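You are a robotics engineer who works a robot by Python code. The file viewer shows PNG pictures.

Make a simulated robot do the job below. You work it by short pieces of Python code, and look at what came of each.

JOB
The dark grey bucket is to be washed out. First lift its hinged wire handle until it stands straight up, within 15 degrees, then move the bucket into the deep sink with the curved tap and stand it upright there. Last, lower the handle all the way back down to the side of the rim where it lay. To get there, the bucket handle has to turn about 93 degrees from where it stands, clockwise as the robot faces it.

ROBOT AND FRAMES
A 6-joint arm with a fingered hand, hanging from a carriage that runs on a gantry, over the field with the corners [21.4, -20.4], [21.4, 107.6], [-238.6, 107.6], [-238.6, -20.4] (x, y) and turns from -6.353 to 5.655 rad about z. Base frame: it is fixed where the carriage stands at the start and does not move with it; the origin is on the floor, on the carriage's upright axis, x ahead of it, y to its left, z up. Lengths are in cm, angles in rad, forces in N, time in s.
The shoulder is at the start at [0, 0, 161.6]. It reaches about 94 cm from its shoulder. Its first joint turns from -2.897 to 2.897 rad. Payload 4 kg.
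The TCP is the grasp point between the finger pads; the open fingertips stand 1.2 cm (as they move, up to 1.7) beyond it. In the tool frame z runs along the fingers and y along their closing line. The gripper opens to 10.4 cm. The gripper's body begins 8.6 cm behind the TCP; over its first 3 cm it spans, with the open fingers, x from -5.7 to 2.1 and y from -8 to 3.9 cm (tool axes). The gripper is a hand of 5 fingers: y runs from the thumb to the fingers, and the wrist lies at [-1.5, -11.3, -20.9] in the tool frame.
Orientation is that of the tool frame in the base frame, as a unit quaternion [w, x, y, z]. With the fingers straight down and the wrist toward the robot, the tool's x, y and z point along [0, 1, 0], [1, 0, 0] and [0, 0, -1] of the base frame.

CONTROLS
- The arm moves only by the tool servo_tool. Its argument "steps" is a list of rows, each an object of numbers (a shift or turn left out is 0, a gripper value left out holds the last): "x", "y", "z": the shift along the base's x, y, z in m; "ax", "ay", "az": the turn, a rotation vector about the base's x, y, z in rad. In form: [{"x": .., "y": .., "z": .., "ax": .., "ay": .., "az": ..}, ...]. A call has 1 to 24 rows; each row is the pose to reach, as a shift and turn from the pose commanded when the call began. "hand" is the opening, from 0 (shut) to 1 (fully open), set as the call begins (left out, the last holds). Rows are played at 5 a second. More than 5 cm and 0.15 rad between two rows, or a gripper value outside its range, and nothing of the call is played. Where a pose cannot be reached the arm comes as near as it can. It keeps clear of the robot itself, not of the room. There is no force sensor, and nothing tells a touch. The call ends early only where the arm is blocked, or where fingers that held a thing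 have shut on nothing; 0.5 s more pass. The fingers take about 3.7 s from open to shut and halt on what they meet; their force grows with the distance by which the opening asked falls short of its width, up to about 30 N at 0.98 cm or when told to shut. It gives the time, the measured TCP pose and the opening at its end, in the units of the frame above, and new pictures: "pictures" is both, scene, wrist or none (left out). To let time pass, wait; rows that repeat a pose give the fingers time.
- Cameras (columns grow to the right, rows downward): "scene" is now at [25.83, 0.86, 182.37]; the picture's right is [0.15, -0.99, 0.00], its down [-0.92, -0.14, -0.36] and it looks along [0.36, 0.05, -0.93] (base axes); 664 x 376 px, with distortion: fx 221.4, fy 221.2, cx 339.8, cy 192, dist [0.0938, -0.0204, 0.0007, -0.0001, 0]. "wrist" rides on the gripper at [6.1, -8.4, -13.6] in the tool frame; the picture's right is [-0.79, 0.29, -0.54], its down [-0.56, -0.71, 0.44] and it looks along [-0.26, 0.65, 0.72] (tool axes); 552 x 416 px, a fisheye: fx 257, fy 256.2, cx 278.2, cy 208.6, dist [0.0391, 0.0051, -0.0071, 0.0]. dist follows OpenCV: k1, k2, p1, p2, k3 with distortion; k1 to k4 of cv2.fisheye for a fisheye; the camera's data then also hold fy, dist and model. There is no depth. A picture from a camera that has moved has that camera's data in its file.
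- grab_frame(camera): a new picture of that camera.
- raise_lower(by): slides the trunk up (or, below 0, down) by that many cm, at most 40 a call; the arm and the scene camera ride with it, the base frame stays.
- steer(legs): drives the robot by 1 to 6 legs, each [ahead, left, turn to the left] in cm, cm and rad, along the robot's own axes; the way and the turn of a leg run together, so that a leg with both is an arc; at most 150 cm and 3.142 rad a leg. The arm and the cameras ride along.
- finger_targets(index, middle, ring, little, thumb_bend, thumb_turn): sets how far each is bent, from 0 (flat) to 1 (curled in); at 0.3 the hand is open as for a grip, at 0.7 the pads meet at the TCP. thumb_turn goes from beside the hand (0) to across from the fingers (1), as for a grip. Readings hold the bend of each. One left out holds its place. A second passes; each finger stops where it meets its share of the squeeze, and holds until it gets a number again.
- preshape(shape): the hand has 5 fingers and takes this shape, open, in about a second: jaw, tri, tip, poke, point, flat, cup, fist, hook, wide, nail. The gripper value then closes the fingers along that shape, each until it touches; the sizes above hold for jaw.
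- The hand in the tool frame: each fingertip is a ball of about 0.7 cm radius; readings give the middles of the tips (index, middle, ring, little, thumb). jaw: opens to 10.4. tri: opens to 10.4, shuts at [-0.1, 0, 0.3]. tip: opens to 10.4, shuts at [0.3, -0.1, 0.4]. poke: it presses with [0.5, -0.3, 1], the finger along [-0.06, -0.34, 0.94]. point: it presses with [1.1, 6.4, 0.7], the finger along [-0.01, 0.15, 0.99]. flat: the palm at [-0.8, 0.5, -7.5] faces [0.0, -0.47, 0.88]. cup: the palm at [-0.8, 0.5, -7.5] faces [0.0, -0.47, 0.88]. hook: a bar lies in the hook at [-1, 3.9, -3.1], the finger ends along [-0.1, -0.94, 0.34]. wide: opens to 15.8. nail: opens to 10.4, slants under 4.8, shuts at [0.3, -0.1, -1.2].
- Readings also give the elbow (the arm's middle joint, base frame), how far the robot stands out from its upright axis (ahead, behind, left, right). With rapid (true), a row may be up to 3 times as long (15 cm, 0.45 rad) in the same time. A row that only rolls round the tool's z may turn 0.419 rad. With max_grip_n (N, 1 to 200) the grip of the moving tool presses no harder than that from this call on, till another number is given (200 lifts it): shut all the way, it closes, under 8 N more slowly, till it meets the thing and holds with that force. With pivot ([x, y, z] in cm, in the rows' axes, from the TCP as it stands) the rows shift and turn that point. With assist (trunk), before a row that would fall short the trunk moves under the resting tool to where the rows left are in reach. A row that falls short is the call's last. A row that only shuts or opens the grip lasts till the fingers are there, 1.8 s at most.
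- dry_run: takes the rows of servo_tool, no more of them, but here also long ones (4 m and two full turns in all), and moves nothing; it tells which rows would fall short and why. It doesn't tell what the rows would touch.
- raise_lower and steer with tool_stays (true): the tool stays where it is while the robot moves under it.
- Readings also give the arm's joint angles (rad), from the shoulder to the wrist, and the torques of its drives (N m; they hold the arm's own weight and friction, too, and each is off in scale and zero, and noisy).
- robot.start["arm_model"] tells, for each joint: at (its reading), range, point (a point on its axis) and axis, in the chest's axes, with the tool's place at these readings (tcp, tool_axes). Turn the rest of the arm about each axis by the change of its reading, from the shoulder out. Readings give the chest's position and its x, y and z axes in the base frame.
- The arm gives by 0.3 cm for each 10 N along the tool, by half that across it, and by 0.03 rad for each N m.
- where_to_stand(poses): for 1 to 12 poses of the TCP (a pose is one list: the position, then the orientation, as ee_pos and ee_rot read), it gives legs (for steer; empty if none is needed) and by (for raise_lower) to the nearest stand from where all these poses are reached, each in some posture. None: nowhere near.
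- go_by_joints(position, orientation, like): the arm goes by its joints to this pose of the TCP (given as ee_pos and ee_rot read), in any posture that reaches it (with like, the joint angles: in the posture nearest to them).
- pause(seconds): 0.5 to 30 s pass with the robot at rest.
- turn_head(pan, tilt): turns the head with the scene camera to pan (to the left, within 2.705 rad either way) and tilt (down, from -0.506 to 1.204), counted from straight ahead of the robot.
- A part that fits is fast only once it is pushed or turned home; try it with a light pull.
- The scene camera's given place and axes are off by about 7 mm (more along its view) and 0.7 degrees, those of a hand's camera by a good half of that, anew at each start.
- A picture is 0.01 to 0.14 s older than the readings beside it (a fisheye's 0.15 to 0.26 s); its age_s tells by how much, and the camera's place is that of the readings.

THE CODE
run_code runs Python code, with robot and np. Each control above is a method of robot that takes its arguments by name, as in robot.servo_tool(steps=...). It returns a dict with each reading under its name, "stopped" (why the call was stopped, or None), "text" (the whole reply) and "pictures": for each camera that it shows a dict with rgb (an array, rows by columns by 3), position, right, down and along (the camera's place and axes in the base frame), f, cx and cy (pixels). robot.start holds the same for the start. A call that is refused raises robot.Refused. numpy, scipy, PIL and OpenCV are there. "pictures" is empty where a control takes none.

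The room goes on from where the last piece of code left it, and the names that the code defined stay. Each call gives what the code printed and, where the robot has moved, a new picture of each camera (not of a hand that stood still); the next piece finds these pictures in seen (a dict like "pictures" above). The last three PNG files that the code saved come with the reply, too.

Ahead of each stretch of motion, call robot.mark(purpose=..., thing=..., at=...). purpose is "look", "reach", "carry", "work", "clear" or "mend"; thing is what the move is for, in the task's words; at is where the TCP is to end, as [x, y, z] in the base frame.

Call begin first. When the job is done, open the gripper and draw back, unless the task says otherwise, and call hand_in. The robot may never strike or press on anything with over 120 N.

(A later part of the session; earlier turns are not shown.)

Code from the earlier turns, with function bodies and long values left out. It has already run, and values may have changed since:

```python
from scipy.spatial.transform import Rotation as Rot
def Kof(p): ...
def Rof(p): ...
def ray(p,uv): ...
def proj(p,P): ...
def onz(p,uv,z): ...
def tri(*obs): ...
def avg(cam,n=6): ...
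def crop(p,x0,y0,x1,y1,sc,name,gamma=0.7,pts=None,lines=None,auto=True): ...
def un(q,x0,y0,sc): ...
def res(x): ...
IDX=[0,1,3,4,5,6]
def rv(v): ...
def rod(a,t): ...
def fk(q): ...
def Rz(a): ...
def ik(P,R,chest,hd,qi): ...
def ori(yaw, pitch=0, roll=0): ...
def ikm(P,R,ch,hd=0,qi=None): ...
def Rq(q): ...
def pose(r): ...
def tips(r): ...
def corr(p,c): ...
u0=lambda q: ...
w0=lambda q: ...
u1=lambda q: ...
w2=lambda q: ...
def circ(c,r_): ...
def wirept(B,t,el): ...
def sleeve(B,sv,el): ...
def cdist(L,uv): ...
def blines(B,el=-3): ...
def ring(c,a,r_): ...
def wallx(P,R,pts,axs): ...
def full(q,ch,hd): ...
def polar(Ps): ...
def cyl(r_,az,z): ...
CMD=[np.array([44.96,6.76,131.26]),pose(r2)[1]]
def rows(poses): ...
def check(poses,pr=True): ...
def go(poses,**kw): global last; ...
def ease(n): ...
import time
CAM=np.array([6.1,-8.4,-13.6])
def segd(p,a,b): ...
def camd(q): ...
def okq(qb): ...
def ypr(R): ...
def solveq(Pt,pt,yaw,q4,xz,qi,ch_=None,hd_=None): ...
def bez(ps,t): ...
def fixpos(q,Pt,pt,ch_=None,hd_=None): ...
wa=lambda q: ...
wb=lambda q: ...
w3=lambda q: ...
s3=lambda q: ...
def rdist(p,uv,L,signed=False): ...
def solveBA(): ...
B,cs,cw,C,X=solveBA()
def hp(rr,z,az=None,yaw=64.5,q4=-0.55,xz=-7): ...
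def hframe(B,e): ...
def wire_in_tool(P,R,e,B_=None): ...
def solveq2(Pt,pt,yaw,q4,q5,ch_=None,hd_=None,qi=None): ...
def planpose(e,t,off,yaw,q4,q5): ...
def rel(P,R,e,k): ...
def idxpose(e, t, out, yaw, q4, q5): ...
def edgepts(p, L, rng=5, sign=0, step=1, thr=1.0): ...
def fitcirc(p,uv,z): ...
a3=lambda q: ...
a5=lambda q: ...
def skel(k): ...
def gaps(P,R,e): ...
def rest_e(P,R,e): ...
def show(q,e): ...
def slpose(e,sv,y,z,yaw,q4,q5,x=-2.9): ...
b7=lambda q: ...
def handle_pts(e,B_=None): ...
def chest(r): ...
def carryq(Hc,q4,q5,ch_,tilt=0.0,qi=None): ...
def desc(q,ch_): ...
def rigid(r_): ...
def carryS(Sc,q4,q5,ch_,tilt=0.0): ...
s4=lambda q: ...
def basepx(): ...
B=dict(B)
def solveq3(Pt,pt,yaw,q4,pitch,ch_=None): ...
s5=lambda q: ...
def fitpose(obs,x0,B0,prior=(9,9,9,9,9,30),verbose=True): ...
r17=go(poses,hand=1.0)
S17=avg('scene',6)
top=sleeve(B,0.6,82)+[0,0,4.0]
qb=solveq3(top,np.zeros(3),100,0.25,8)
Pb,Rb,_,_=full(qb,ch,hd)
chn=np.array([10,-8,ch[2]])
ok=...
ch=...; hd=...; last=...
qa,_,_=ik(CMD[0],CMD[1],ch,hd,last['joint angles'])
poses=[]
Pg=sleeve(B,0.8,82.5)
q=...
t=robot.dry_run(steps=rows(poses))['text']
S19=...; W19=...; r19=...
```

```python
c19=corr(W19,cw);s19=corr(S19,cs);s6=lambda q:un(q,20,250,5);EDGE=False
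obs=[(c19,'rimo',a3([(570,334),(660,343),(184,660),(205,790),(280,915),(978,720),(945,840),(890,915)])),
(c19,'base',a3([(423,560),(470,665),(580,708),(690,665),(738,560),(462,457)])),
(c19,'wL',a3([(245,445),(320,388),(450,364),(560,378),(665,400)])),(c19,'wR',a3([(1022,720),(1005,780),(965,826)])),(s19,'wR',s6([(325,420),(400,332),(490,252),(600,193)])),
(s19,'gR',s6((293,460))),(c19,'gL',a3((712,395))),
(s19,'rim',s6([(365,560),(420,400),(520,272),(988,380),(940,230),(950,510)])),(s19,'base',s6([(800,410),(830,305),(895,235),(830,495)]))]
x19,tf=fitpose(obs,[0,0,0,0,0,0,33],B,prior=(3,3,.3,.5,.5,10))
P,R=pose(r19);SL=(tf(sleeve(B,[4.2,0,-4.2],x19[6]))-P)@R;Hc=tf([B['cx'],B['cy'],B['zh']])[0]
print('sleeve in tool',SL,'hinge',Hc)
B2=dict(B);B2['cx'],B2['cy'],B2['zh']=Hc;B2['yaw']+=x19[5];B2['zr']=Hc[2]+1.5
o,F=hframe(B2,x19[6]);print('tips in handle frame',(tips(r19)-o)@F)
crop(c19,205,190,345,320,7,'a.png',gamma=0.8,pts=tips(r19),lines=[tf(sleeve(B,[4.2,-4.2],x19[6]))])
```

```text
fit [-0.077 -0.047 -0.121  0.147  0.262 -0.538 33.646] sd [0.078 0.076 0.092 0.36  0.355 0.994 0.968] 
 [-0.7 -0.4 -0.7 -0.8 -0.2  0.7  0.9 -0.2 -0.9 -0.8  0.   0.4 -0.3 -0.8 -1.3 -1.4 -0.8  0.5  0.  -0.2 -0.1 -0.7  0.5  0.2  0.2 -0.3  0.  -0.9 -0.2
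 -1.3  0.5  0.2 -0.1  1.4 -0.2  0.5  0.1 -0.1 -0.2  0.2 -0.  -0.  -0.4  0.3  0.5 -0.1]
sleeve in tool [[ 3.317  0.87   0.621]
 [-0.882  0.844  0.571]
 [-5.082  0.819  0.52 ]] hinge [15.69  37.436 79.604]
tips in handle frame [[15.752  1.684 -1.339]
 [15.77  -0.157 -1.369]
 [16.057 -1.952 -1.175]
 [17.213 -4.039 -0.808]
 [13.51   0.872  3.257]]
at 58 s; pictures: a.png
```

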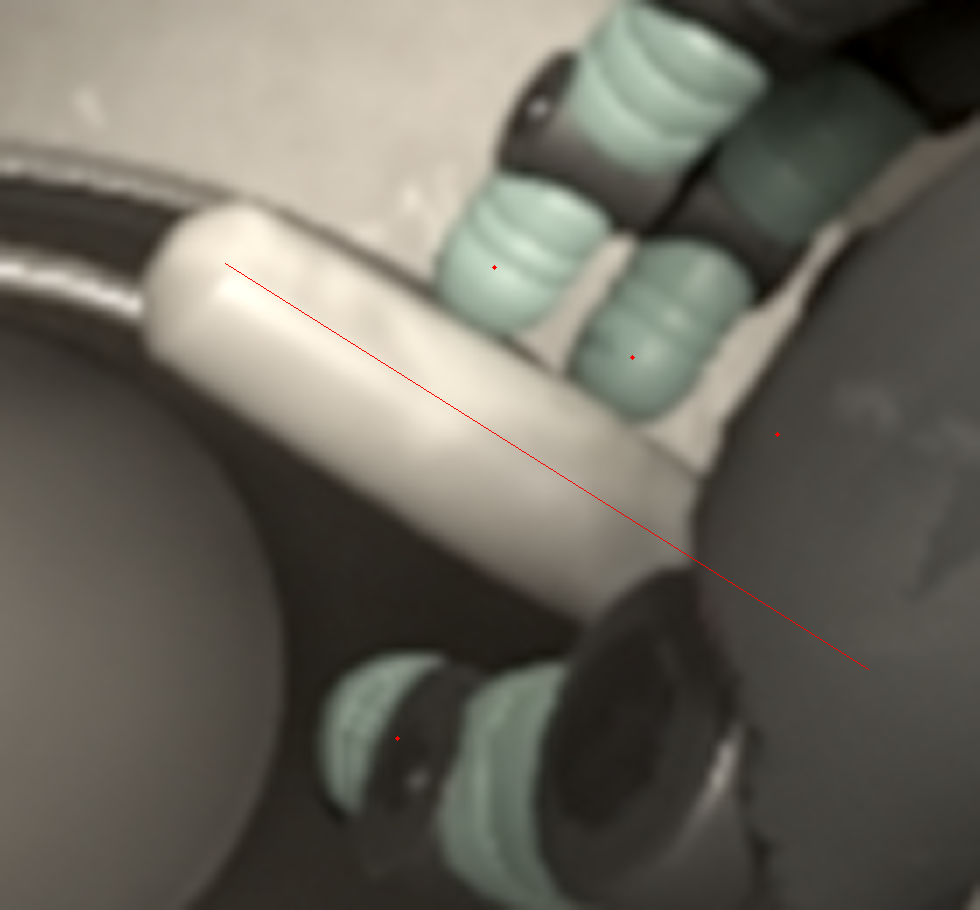

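```python
B=B2;ch,hd=chest(r19);TP=np.array([-0.1,2.52,0.4]);TH=np.array([0.05,-2.61,0.36])
poses=[]
for t in ease(15):
    e=33.6+(-5-33.6)*t;o,F=hframe(B,e);k=min(1,3*t)
    d=15.76-0.46*k+0.4*np.clip((t-0.85)/0.15,0,1);n_=-1.35-0.25*k
    q=solveq3(o+F@[d,0.75,n_],TP,108,0.2-0.12*k,30+3*k);P,R,_,_=full(q,ch,hd);poses.append((P,R))
    print(round(e),q[IDX],np.array(camd(q)).round(1),polar([P+R@TP,P+R@TH]).round(1).tolist(),(P+R@CAM).round(1))
t=robot.dry_run(steps=rows(poses))['text'];print(t)
if t.startswith('every'):
    robot.mark(purpose="work",thing="bucket handle",at=[float(v) for v in poses[-1][0]])
    r20=go(poses)
    time.sleep(1.5)
    W20=avg('wrist',6);S20=avg('scene',6);print(polar(tips(r20)))
    crop(corr(W20,cw),0,100,460,416,3,'a.png',lines=blines(B,-3),pts=tips(r20))
    crop(corr(S20,cs),20,250,260,376,5,'b.png',lines=blines(B,-3),pts=tips(r20))
```

```text
32 [-1.559  0.669  1.264  0.189 -1.831 -0.512] [8.2 6.9] [[14.0, 111.4, 86.9], [9.6, 113.7, 89.5]] [  5.6  46.4 104.5]
31 [-1.56   0.674  1.24   0.172 -1.815 -0.496] [8.4 7.1] [[14.2, 111.4, 86.4], [9.8, 113.7, 89.0]] [  5.4  46.7 104. ]
28 [-1.562  0.68   1.207  0.15  -1.796 -0.475] [8.6 7.3] [[14.4, 111.4, 85.7], [10.1, 113.6, 88.4]] [  5.2  47.  103.3]
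26 [-1.564  0.688  1.169  0.125 -1.773 -0.45 ] [8.9 7.5] [[14.6, 111.3, 84.9], [10.3, 113.6, 87.7]] [  5.   47.3 102.6]
23 [-1.564  0.697  1.126  0.097 -1.748 -0.423] [9.1 7.8] [[14.8, 111.3, 84.1], [10.5, 113.5, 86.9]] [  4.8  47.7 101.7]
19 [-1.565  0.704  1.086  0.08  -1.721 -0.406] [9.4 8. ] [[15.0, 111.2, 83.2], [10.7, 113.5, 86.0]] [  4.7  48.  100.8]
16 [-1.567  0.707  1.054  0.08  -1.691 -0.404] [9.6 8.2] [[15.2, 111.2, 82.3], [10.9, 113.4, 85.1]] [ 4.6 48.1 99.9]
13 [-1.569  0.708  1.023  0.08  -1.66  -0.403] [9.7 8.4] [[15.3, 111.2, 81.4], [11.0, 113.4, 84.2]] [ 4.5 48.2 99. ]
9 [-1.57   0.709  0.994  0.08  -1.631 -0.402] [9.9 8.5] [[15.4, 111.2, 80.5], [11.1, 113.4, 83.3]] [ 4.4 48.3 98.1]
6 [-1.571  0.709  0.967  0.08  -1.604 -0.401] [10.1  8.7] [[15.4, 111.2, 79.6], [11.1, 113.4, 82.4]] [ 4.4 48.3 97.2]
3 [-1.572  0.709  0.944  0.08  -1.579 -0.4  ] [10.2  8.8] [[15.4, 111.2, 78.8], [11.1, 113.5, 81.6]] [ 4.3 48.3 96.4]
0 [-1.573  0.709  0.922  0.08  -1.556 -0.4  ] [10.4  9. ] [[15.4, 111.2, 78.1], [11.1, 113.5, 80.9]] [ 4.3 48.3 95.6]
-2 [-1.574  0.713  0.895  0.08  -1.533 -0.399] [10.5  9.1] [[15.4, 111.2, 77.5], [11.2, 113.5, 80.3]] [ 4.3 48.3 95. ]
-4 [-1.575  0.716  0.873  0.08  -1.515 -0.398] [10.6  9.2] [[15.5, 111.1, 77.0], [11.2, 113.5, 79.8]] [ 4.2 48.4 94.5]
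-5 [-1.575  0.718  0.859  0.08  -1.502 -0.397] [10.7  9.3] [[15.5, 111.1, 76.6], [11.3, 113.5, 79.5]] [ 4.2 48.4 94.1]
every row is in reach
fingertips at the last pose, as now bent (base frame): [[9.3, 51.6, 76.5], [11.0, 52.1, 76.6], [12.6, 52.9, 77.0], [14.3, 54.2, 78.0], [11.3, 47.8, 79.4]]
stopped None err [ 0.173 -0.022 -0.066] [-0.003 -0.005  0.006] 
 q [-1.585, 0.724, 0.0, 0.845, 0.145, -1.496, -0.459] tq [-0.43, 23.44, 0.66, 8.68, 0.04, 0.21, 0.04] 
 grip 3.58 [0.56, 0.56, 0.56, 0.56, 0.56, 1.0] [[0.82, 2.51, 0.41], [-1.02, 2.53, 0.38], [-2.81, 2.47, 0.01], [-4.88, 2.64, -1.22], [0.05, -2.61, 0.36]] chest [10.0, -7.9, 131.47]
[[ 15.481 113.99   76.535]
 [ 15.441 107.173  76.609]
 [ 15.73  100.696  77.01 ]
 [ 16.918  94.207  78.013]
 [ 11.183 112.692  79.408]]
at 61 s; pictures: scene, wrist, a.png, b.png
```

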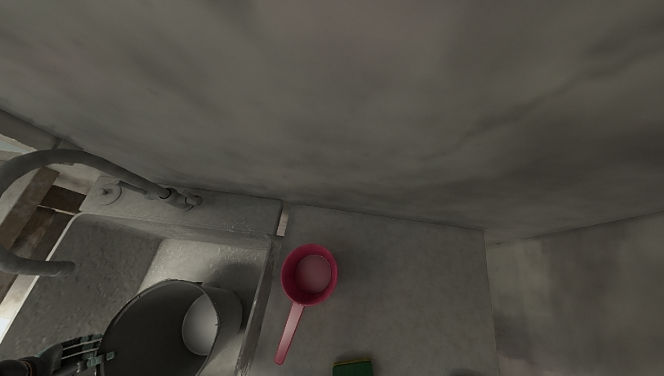

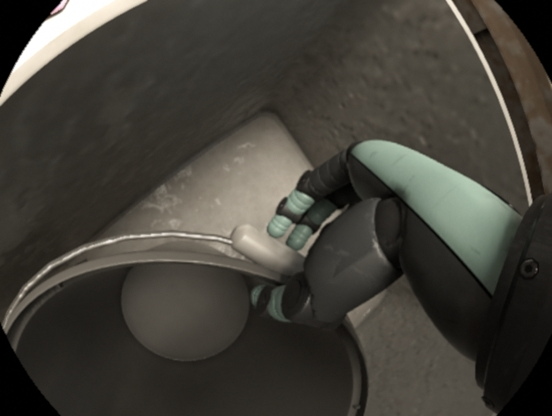

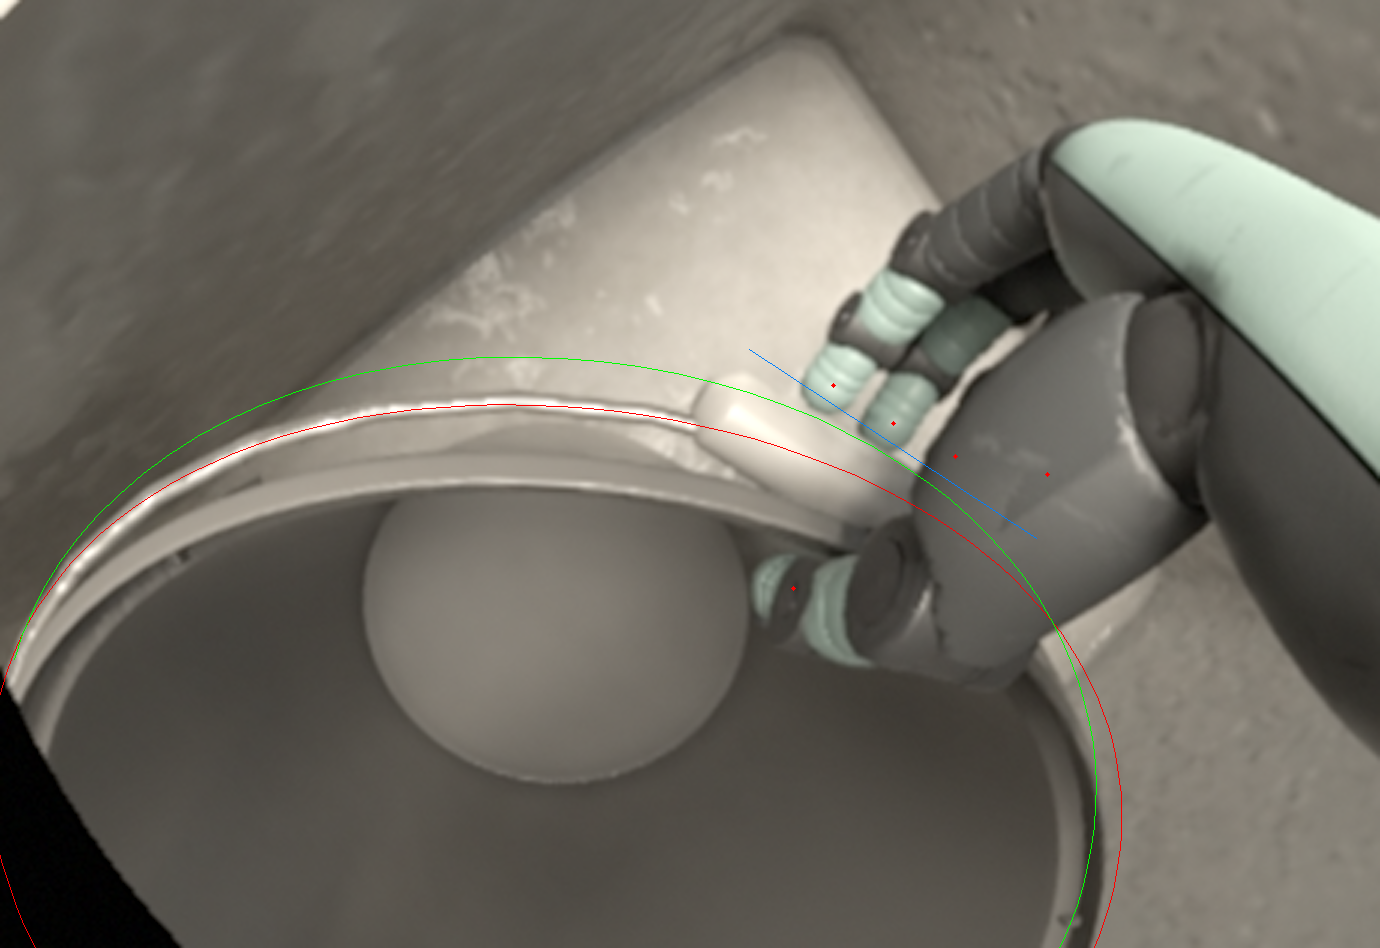

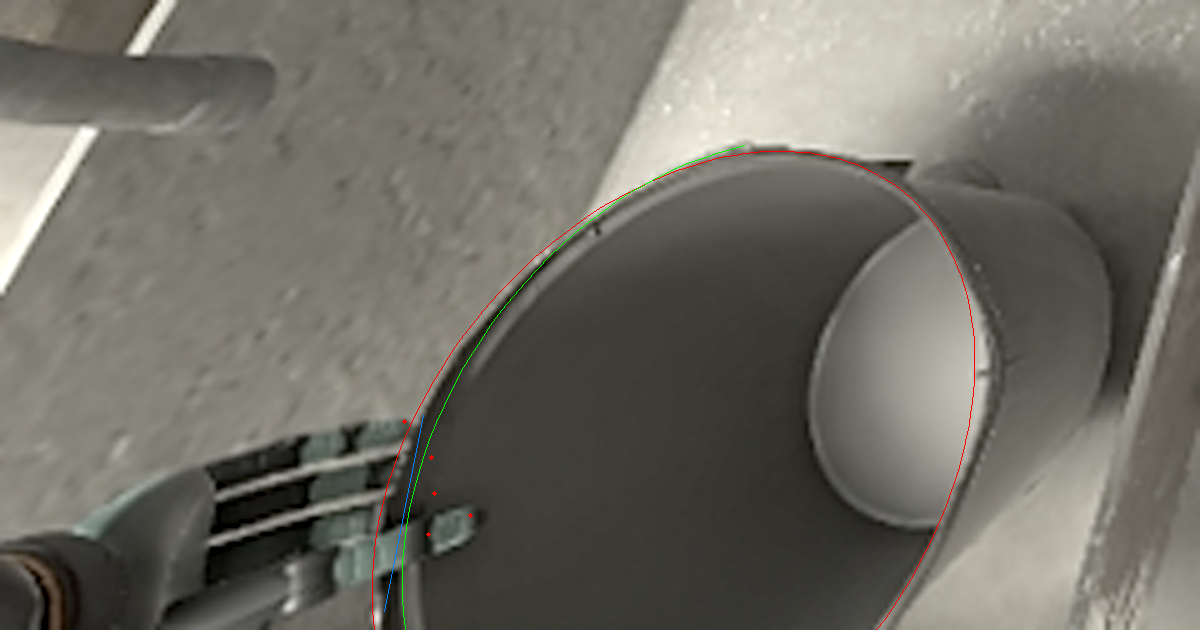

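```python
c20=corr(W20,cw);s20=corr(S20,cs)
obs=[(c20,'rimo',a3([(120,560),(330,472),(500,452),(700,475),(1103,880),(1085,750)])),(c20,'rim',a3([(500,489),(700,510),(300,512)])),
(c20,'base',a3([(362,600),(420,730),(560,785),(690,735),(748,620),(380,520)])),
(c20,'wL',a3([(80,560),(170,488),(300,434),(500,404),(680,425)])),
(c20,'gL',a3((738,410))),
(s20,'rim',s6([(395,560),(440,395),(540,270),(1002,380),(955,230),(960,510)])),(s20,'base',s6([(809,405),(840,300),(905,232),(840,492)]))]
x20,tf=fitpose(obs,[0,-1,0,0,0,0,-3],B,prior=(3,3,.2,2,2,5))
P,R=pose(r20);SL=(tf(sleeve(B,[4.2,0,-4.2],x20[6]))-P)@R;Hc=tf([B['cx'],B['cy'],B['zh']])[0]
print('sleeve in tool',SL,'hinge',Hc)
```

```text
fit [ 0.467 -0.753 -0.178 -0.113  0.457  0.465  2.078] sd [0.051 0.06  0.105 0.331 0.342 0.94  2.261] 
 [-0.7 -1.2 -0.1 -0.3  0.5 -0.7 -0.6 -0.8 -1.  -0.3 -0.  -0.2 -0.  -0.8 -1.3 -0.3  0.1  0.2 -0.4 -0.2  0.3 -1.5 -0.   0.2 -0.5  1.  -0.9 -0.1 -0.4
 -0.5 -0.3 -0.2  0.2  0.1 -0.9 -0.1  0.2  0.1]
sleeve in tool [[ 3.298 -0.665 -1.761]
 [-0.898 -0.54  -1.639]
 [-5.095 -0.415 -1.516]] hinge [16.157 36.683 79.426]
at 61 s; pictures: none, as the robot has not moved
```

```python
B['cx'],B['cy'],B['zh']=Hc;B['zr']=Hc[2]+1.45;B['yaw']+=x20[5]
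ch,hd=chest(r20);qa,_,_=ik(CMD[0],CMD[1],ch,hd,r20['joint angles'])
Pend=np.array([11,40,99.0])
robot.mark(purpose="clear",thing="bucket handle",at=[float(v) for v in Pend])
r21=go([(CMD[0].copy(),CMD[1].copy())],hand=0.85)
W21=avg('wrist',6);print(polar(tips(r21)))
crop(corr(W21,cw),0,100,460,416,3,'a.png',lines=blines(B,-3),pts=tips(r21))
poses=[]
for t in ease(14):
    q=solveq3(bez([CMD[0],CMD[0]+[0,0,10],CMD[0]+[0,0,17],Pend],t),np.zeros(3),108-10*t*t,0.08,33-24*t*t);P,R,_,_=full(q,ch,hd);poses.append((P,R))
    print(q[IDX],np.array(camd(q)).round(1),polar(np.array(r21['fingertips'])[[1,4]]@R.T+P).round(1).tolist())
print(robot.dry_run(steps=rows(poses))['text'])
```

```text
stopped None err [ 0.143 -0.002 -0.056] [-0.003 -0.007  0.006] 
 q [-1.587, 0.724, 0.0, 0.845, 0.148, -1.496, -0.463] tq [-0.14, 23.43, 0.3, 8.71, -0.02, 0.16, 0.1] 
 grip 8.84 [0.36, 0.36, 0.36, 0.39, 0.36, 0.98] [[0.94, 5.12, 0.42], [-0.97, 5.07, 0.44], [-3.05, 5.15, 0.06], [-5.36, 4.68, -1.41], [-0.02, -5.21, 0.38]] chest [9.98, -7.89, 131.47]
[[ 18.559 113.975  75.098]
 [ 18.418 108.072  75.174]
 [ 18.819 101.763  75.52 ]
 [ 19.613  95.338  77.085]
 [  9.914 114.445  80.832]]
[-1.575  0.716  0.895  0.08  -1.536 -0.398] [10.5  9.1] [[18.5, 108.5, 76.3], [10.0, 115.2, 81.9]]
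[-1.573  0.711  0.949  0.08  -1.585 -0.398] [10.2  8.8] [[18.5, 108.5, 77.8], [9.9, 115.2, 83.4]]
[-1.571  0.706  1.016  0.08  -1.641 -0.397] [9.9 8.5] [[18.5, 108.5, 79.6], [9.9, 115.4, 85.2]]
[-1.569  0.698  1.093  0.08  -1.699 -0.393] [9.6 8.2] [[18.4, 108.6, 81.7], [9.8, 115.7, 87.2]]
[-1.567  0.687  1.18   0.08  -1.757 -0.387] [9.3 8. ] [[18.3, 108.6, 83.9], [9.6, 116.4, 89.2]]
[-1.564  0.671  1.278  0.08  -1.81  -0.377] [9.  7.8] [[18.0, 108.7, 86.2], [9.2, 117.7, 91.2]]
[-1.561  0.649  1.385  0.08  -1.859 -0.364] [8.8 7.6] [[17.5, 109.0, 88.4], [8.6, 120.0, 93.1]]
[-1.558  0.619  1.5    0.08  -1.901 -0.349] [8.7 7.5] [[16.8, 109.5, 90.5], [7.8, 123.7, 94.7]]
[-1.554  0.582  1.62   0.08  -1.936 -0.332] [8.6 7.5] [[15.8, 110.3, 92.3], [6.9, 129.6, 96.1]]
[-1.55   0.54   1.742  0.08  -1.963 -0.314] [8.6 7.5] [[14.6, 111.5, 94.0], [5.8, 139.0, 97.3]]
[-1.546  0.495  1.859  0.08  -1.982 -0.297] [8.6 7.5] [[13.2, 113.2, 95.4], [4.9, 153.4, 98.2]]
[-1.542  0.451  1.963  0.08  -1.994 -0.282] [8.6 7.6] [[11.8, 115.3, 96.5], [4.5, 172.2, 98.8]]
[-1.539  0.412  2.049  0.08  -1.999 -0.269] [8.7 7.6] [[10.5, 117.8, 97.3], [4.5, -169.6, 99.2]]
[-1.536  0.383  2.108  0.08  -2.001 -0.26 ] [8.7 7.6] [[9.6, 120.0, 97.8], [4.8, -157.5, 99.4]]
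every row is in reach
fingertips at the last pose, as now bent (base frame): [[9.4, 44.7, 97.6], [11.4, 45.0, 97.8], [13.3, 45.4, 98.2], [15.5, 45.4, 99.9], [11.7, 34.8, 99.4]]
at 63 s; pictures: scene, wrist, a.png
```

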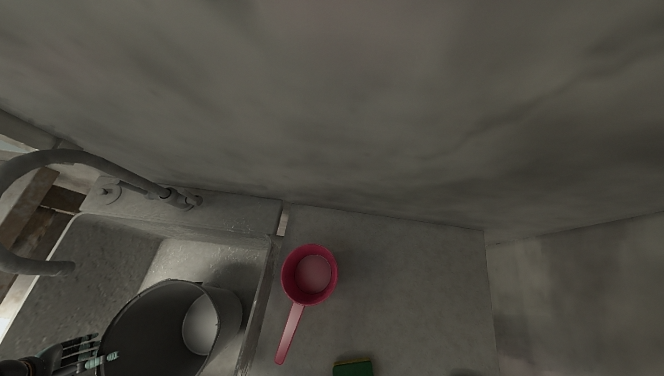

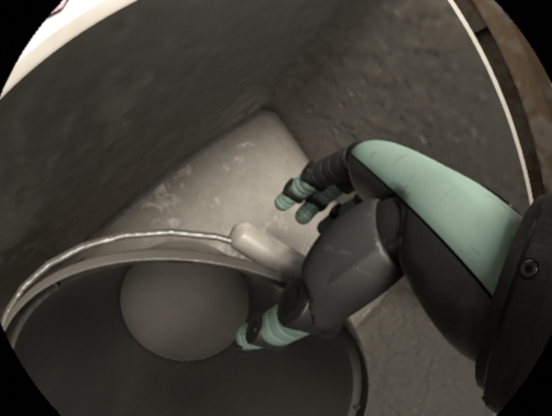

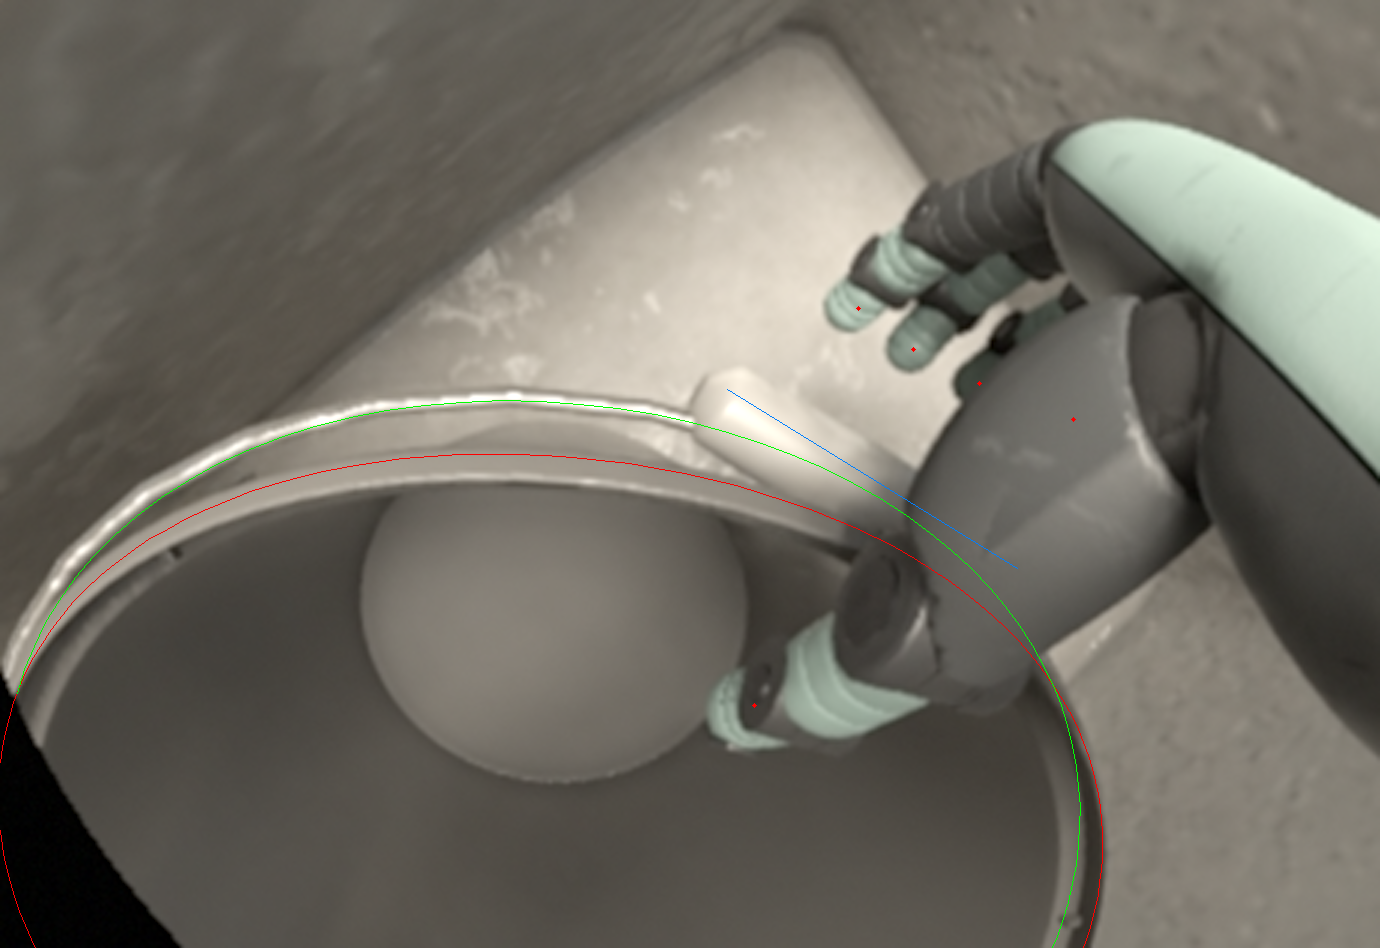

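```python
r22=go(poses,hand=1.0)
time.sleep(1.5)
W22=avg('wrist',8);S22=avg('scene',8)
crop(corr(W22,cw),40,140,340,416,4,'a.png',lines=blines(B,-3))
crop(corr(S22,cs),80,265,260,376,7,'b.png')
crop(corr(W22,cw),40,140,340,416,4,'c.png')
```

```text
stopped None err [ 0.16 -0.07 -0.02] [-0.006 -0.002  0.004] 
 q [-1.536, 0.386, 0.0, 2.105, 0.08, -2.005, -0.265] tq [-0.19, 15.12, 0.36, 7.01, 0.02, 0.66, 0.16] 
 grip 9.86 [0.3, 0.3, 0.3, 0.3, 0.33, 0.98] [[1.05, 5.74, 0.34], [-1.01, 5.9, 0.4], [-3.12, 5.93, 0.12], [-5.41, 5.55, -1.81], [0.03, -5.96, 0.21]] chest [9.98, -7.87, 131.47]
at 66 s; pictures: scene, wrist, a.png, b.png, c.png
```

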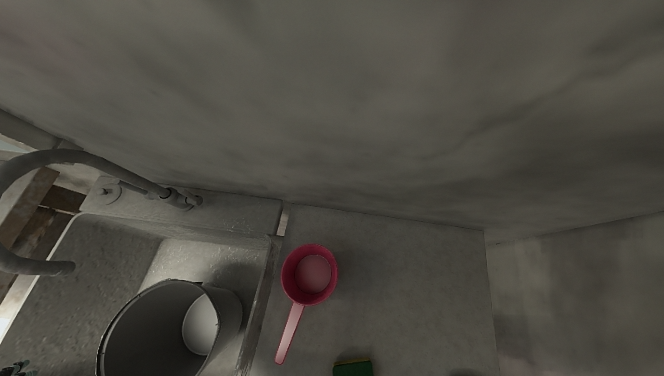

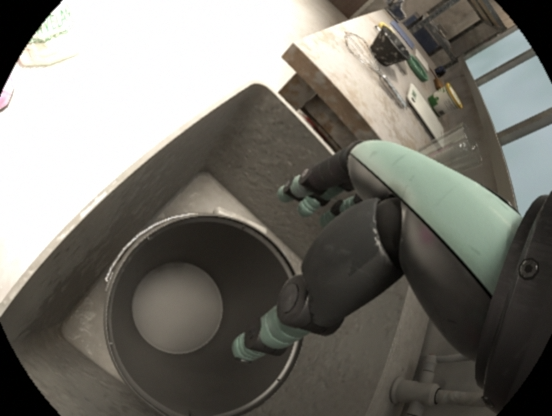

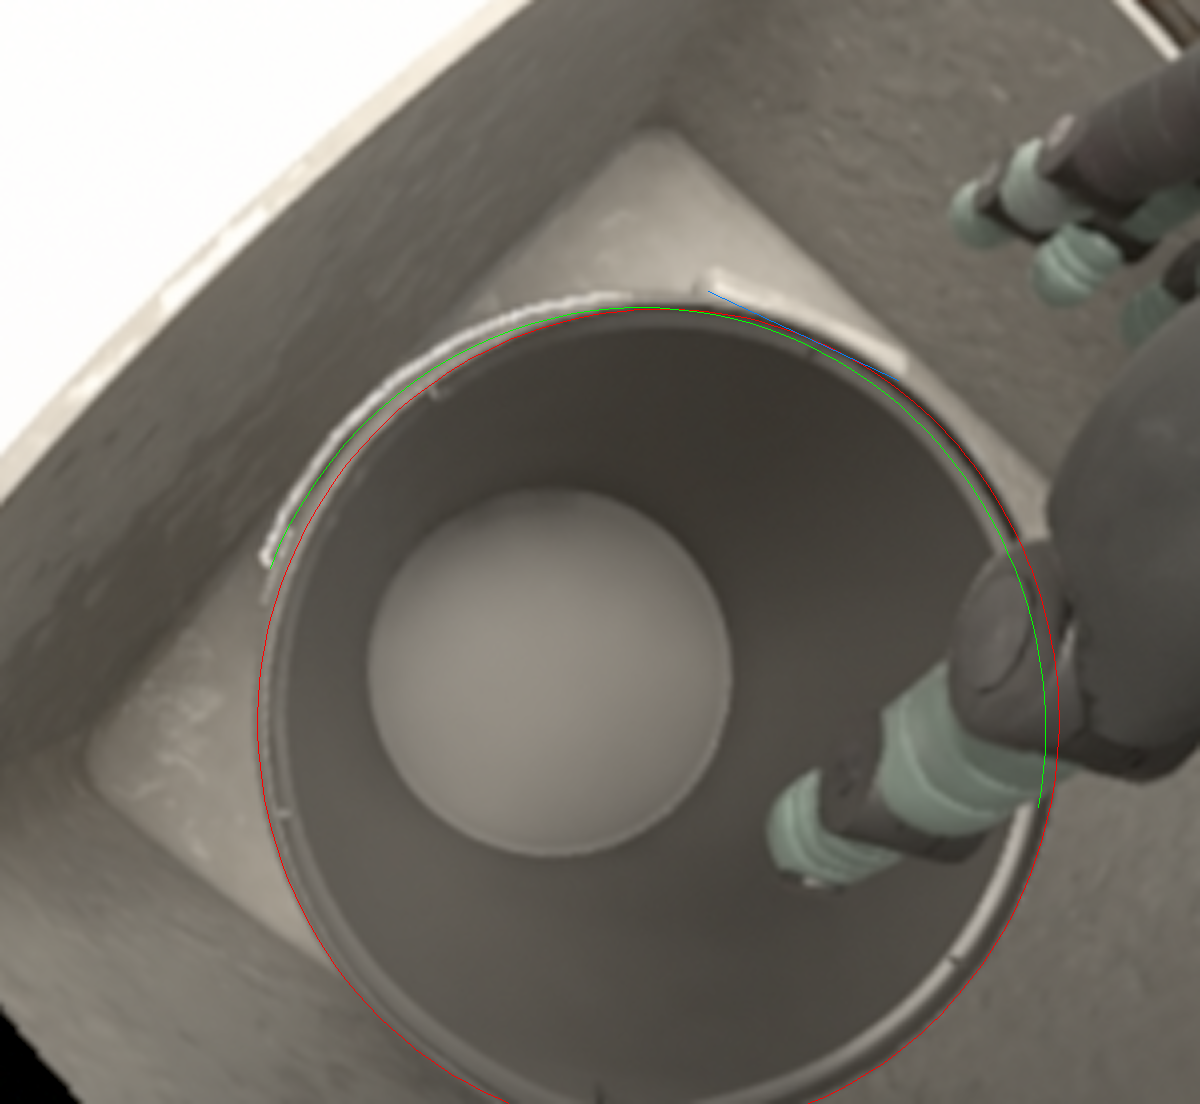

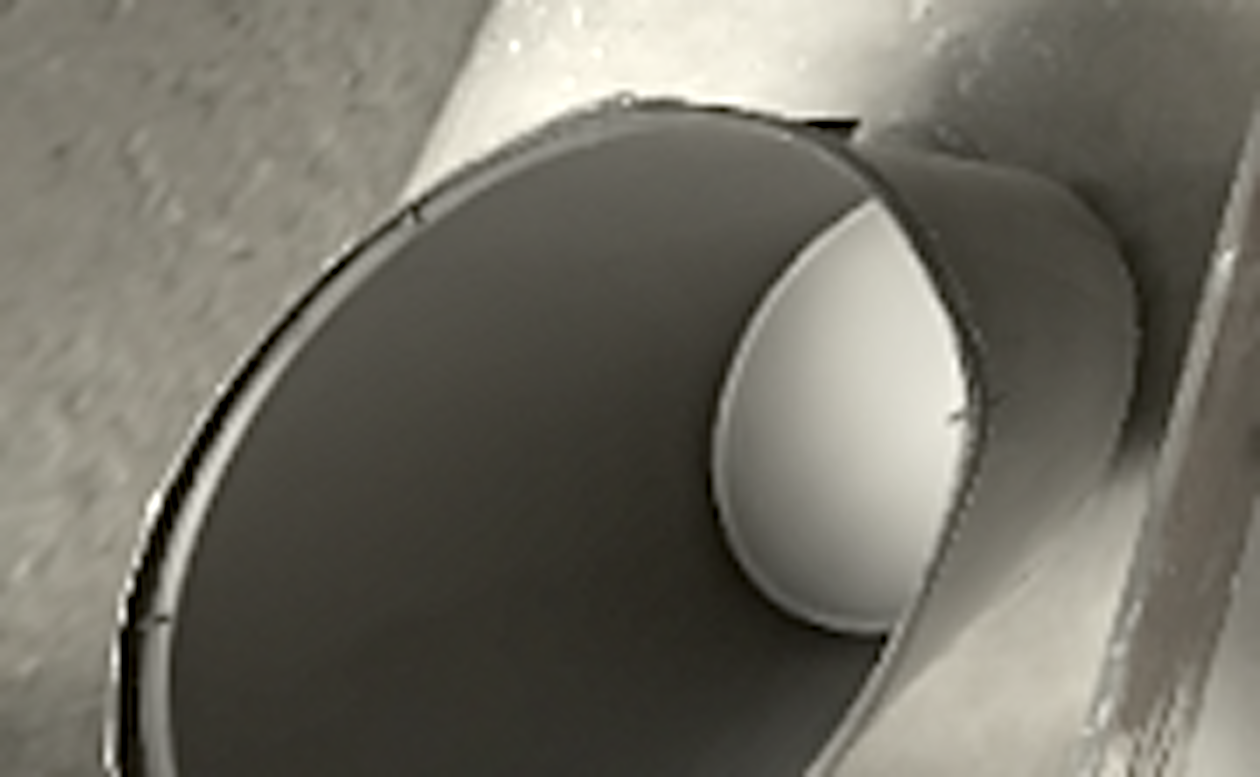

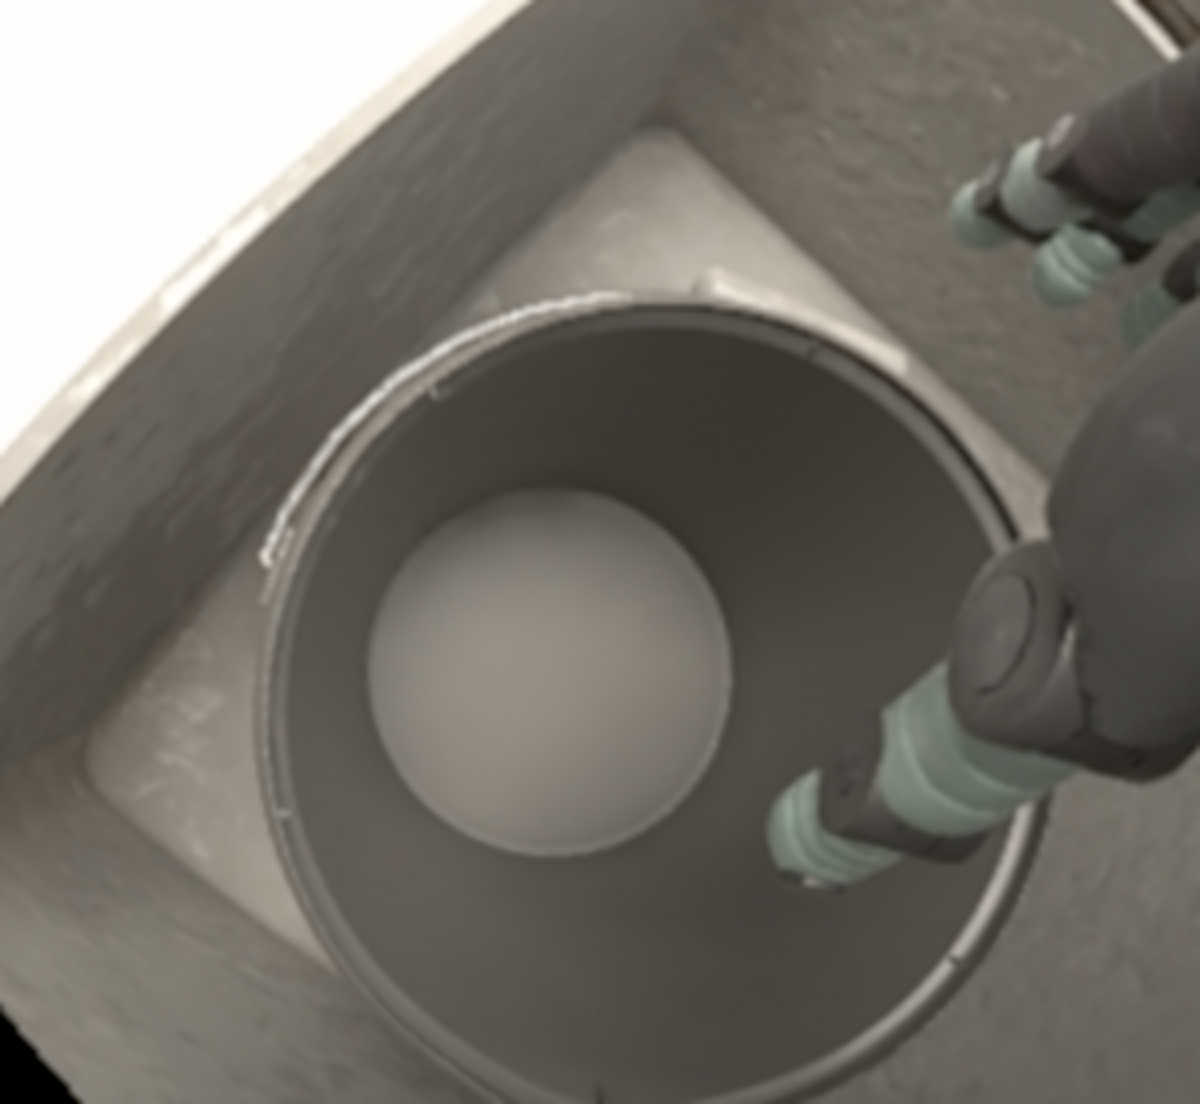

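```python
c22=corr(W22,cw);s22=corr(S22,cs);e4=lambda q:un(q,40,140,4);e7=lambda q:un(q,80,265,7)
obs=[(c22,'rimo',e4([(680,302),(800,327),(950,428),(254,700),(300,925),(420,1065),(1030,870),(950,1005)])),
(c22,'base',e4([(368,670),(420,800),(550,858),(680,805),(733,675),(555,487)])),
(c22,'wL',e4([(290,508),(350,420),(440,352),(540,308),(610,297)])),
(s22,'rim',e7([(119,700),(180,470),(330,275),(988,400),(915,225),(930,590)])),(s22,'base',e7([(711,460),(750,315),(850,212),(760,585)]))]
x22,tf=fitpose(obs,[0,0,0,0,0,0,-3],B,prior=(3,3,.3,3,3,3))
# how far the grip peeps over the rim in the slanted scene view
for e in(-6,-3,0,3,6):
    a=rdist(s22,e7([(149,500),(123,590),(108,680),(101,745)]),tf(sleeve(B,[6,-6],e)))[:,0];print(e,'grip edge to axis (radius ~1.0)',a.round(2))
print('scoop tip now',onz(s22,(279.5,363),92),'was',X['scooptip'])
print('soap',onz(C['S1'],(391.7,310),86),onz(corr(S17,cs),(417.5,327),86),'sponge',onz(C['S3'],(320,301),86),onz(corr(S17,cs),(313,314),86))
```

```text
fit [-0.19  -0.09   0.297  0.608  0.515 -0.014  1.248] sd [0.1   0.092 0.146 0.533 0.593 2.965 4.118] 
 [ 0.3  0.3  0.4 -1.1  0.2  1.  -0.6 -0.  -0.5 -0.5 -0.6 -0.5 -0.5 -0.7  0.1 -0.6 -0.1 -0.2  0.2  0.1  0.2 -0.3  1.3 -0.6 -0.6  0.  -0.5 -0.6  0.5
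 -0.1 -0.   1.   0.2  0.2 -0. ]
-6 grip edge to axis (radius ~1.0) [1.54 1.74 1.67 1.53]
-3 grip edge to axis (radius ~1.0) [0.99 1.19 1.12 0.98]
0 grip edge to axis (radius ~1.0) [0.47 0.67 0.6  0.46]
3 grip edge to axis (radius ~1.0) [0.02 0.18 0.11 0.03]
6 grip edge to axis (radius ~1.0) [0.48 0.28 0.35 0.49]
scoop tip now [17.561  3.143 92.   ] was [17.634  3.796 92.003]
soap [ 16.49  -40.313  86.   ] [ 16.247 -40.218  86.   ] sponge [ 15.313 -13.019  86.   ] [ 14.943 -13.67   86.   ]
at 66 s; pictures: none, as the robot has not moved
```

Request:
hand_in()

```text
Handed in.
```

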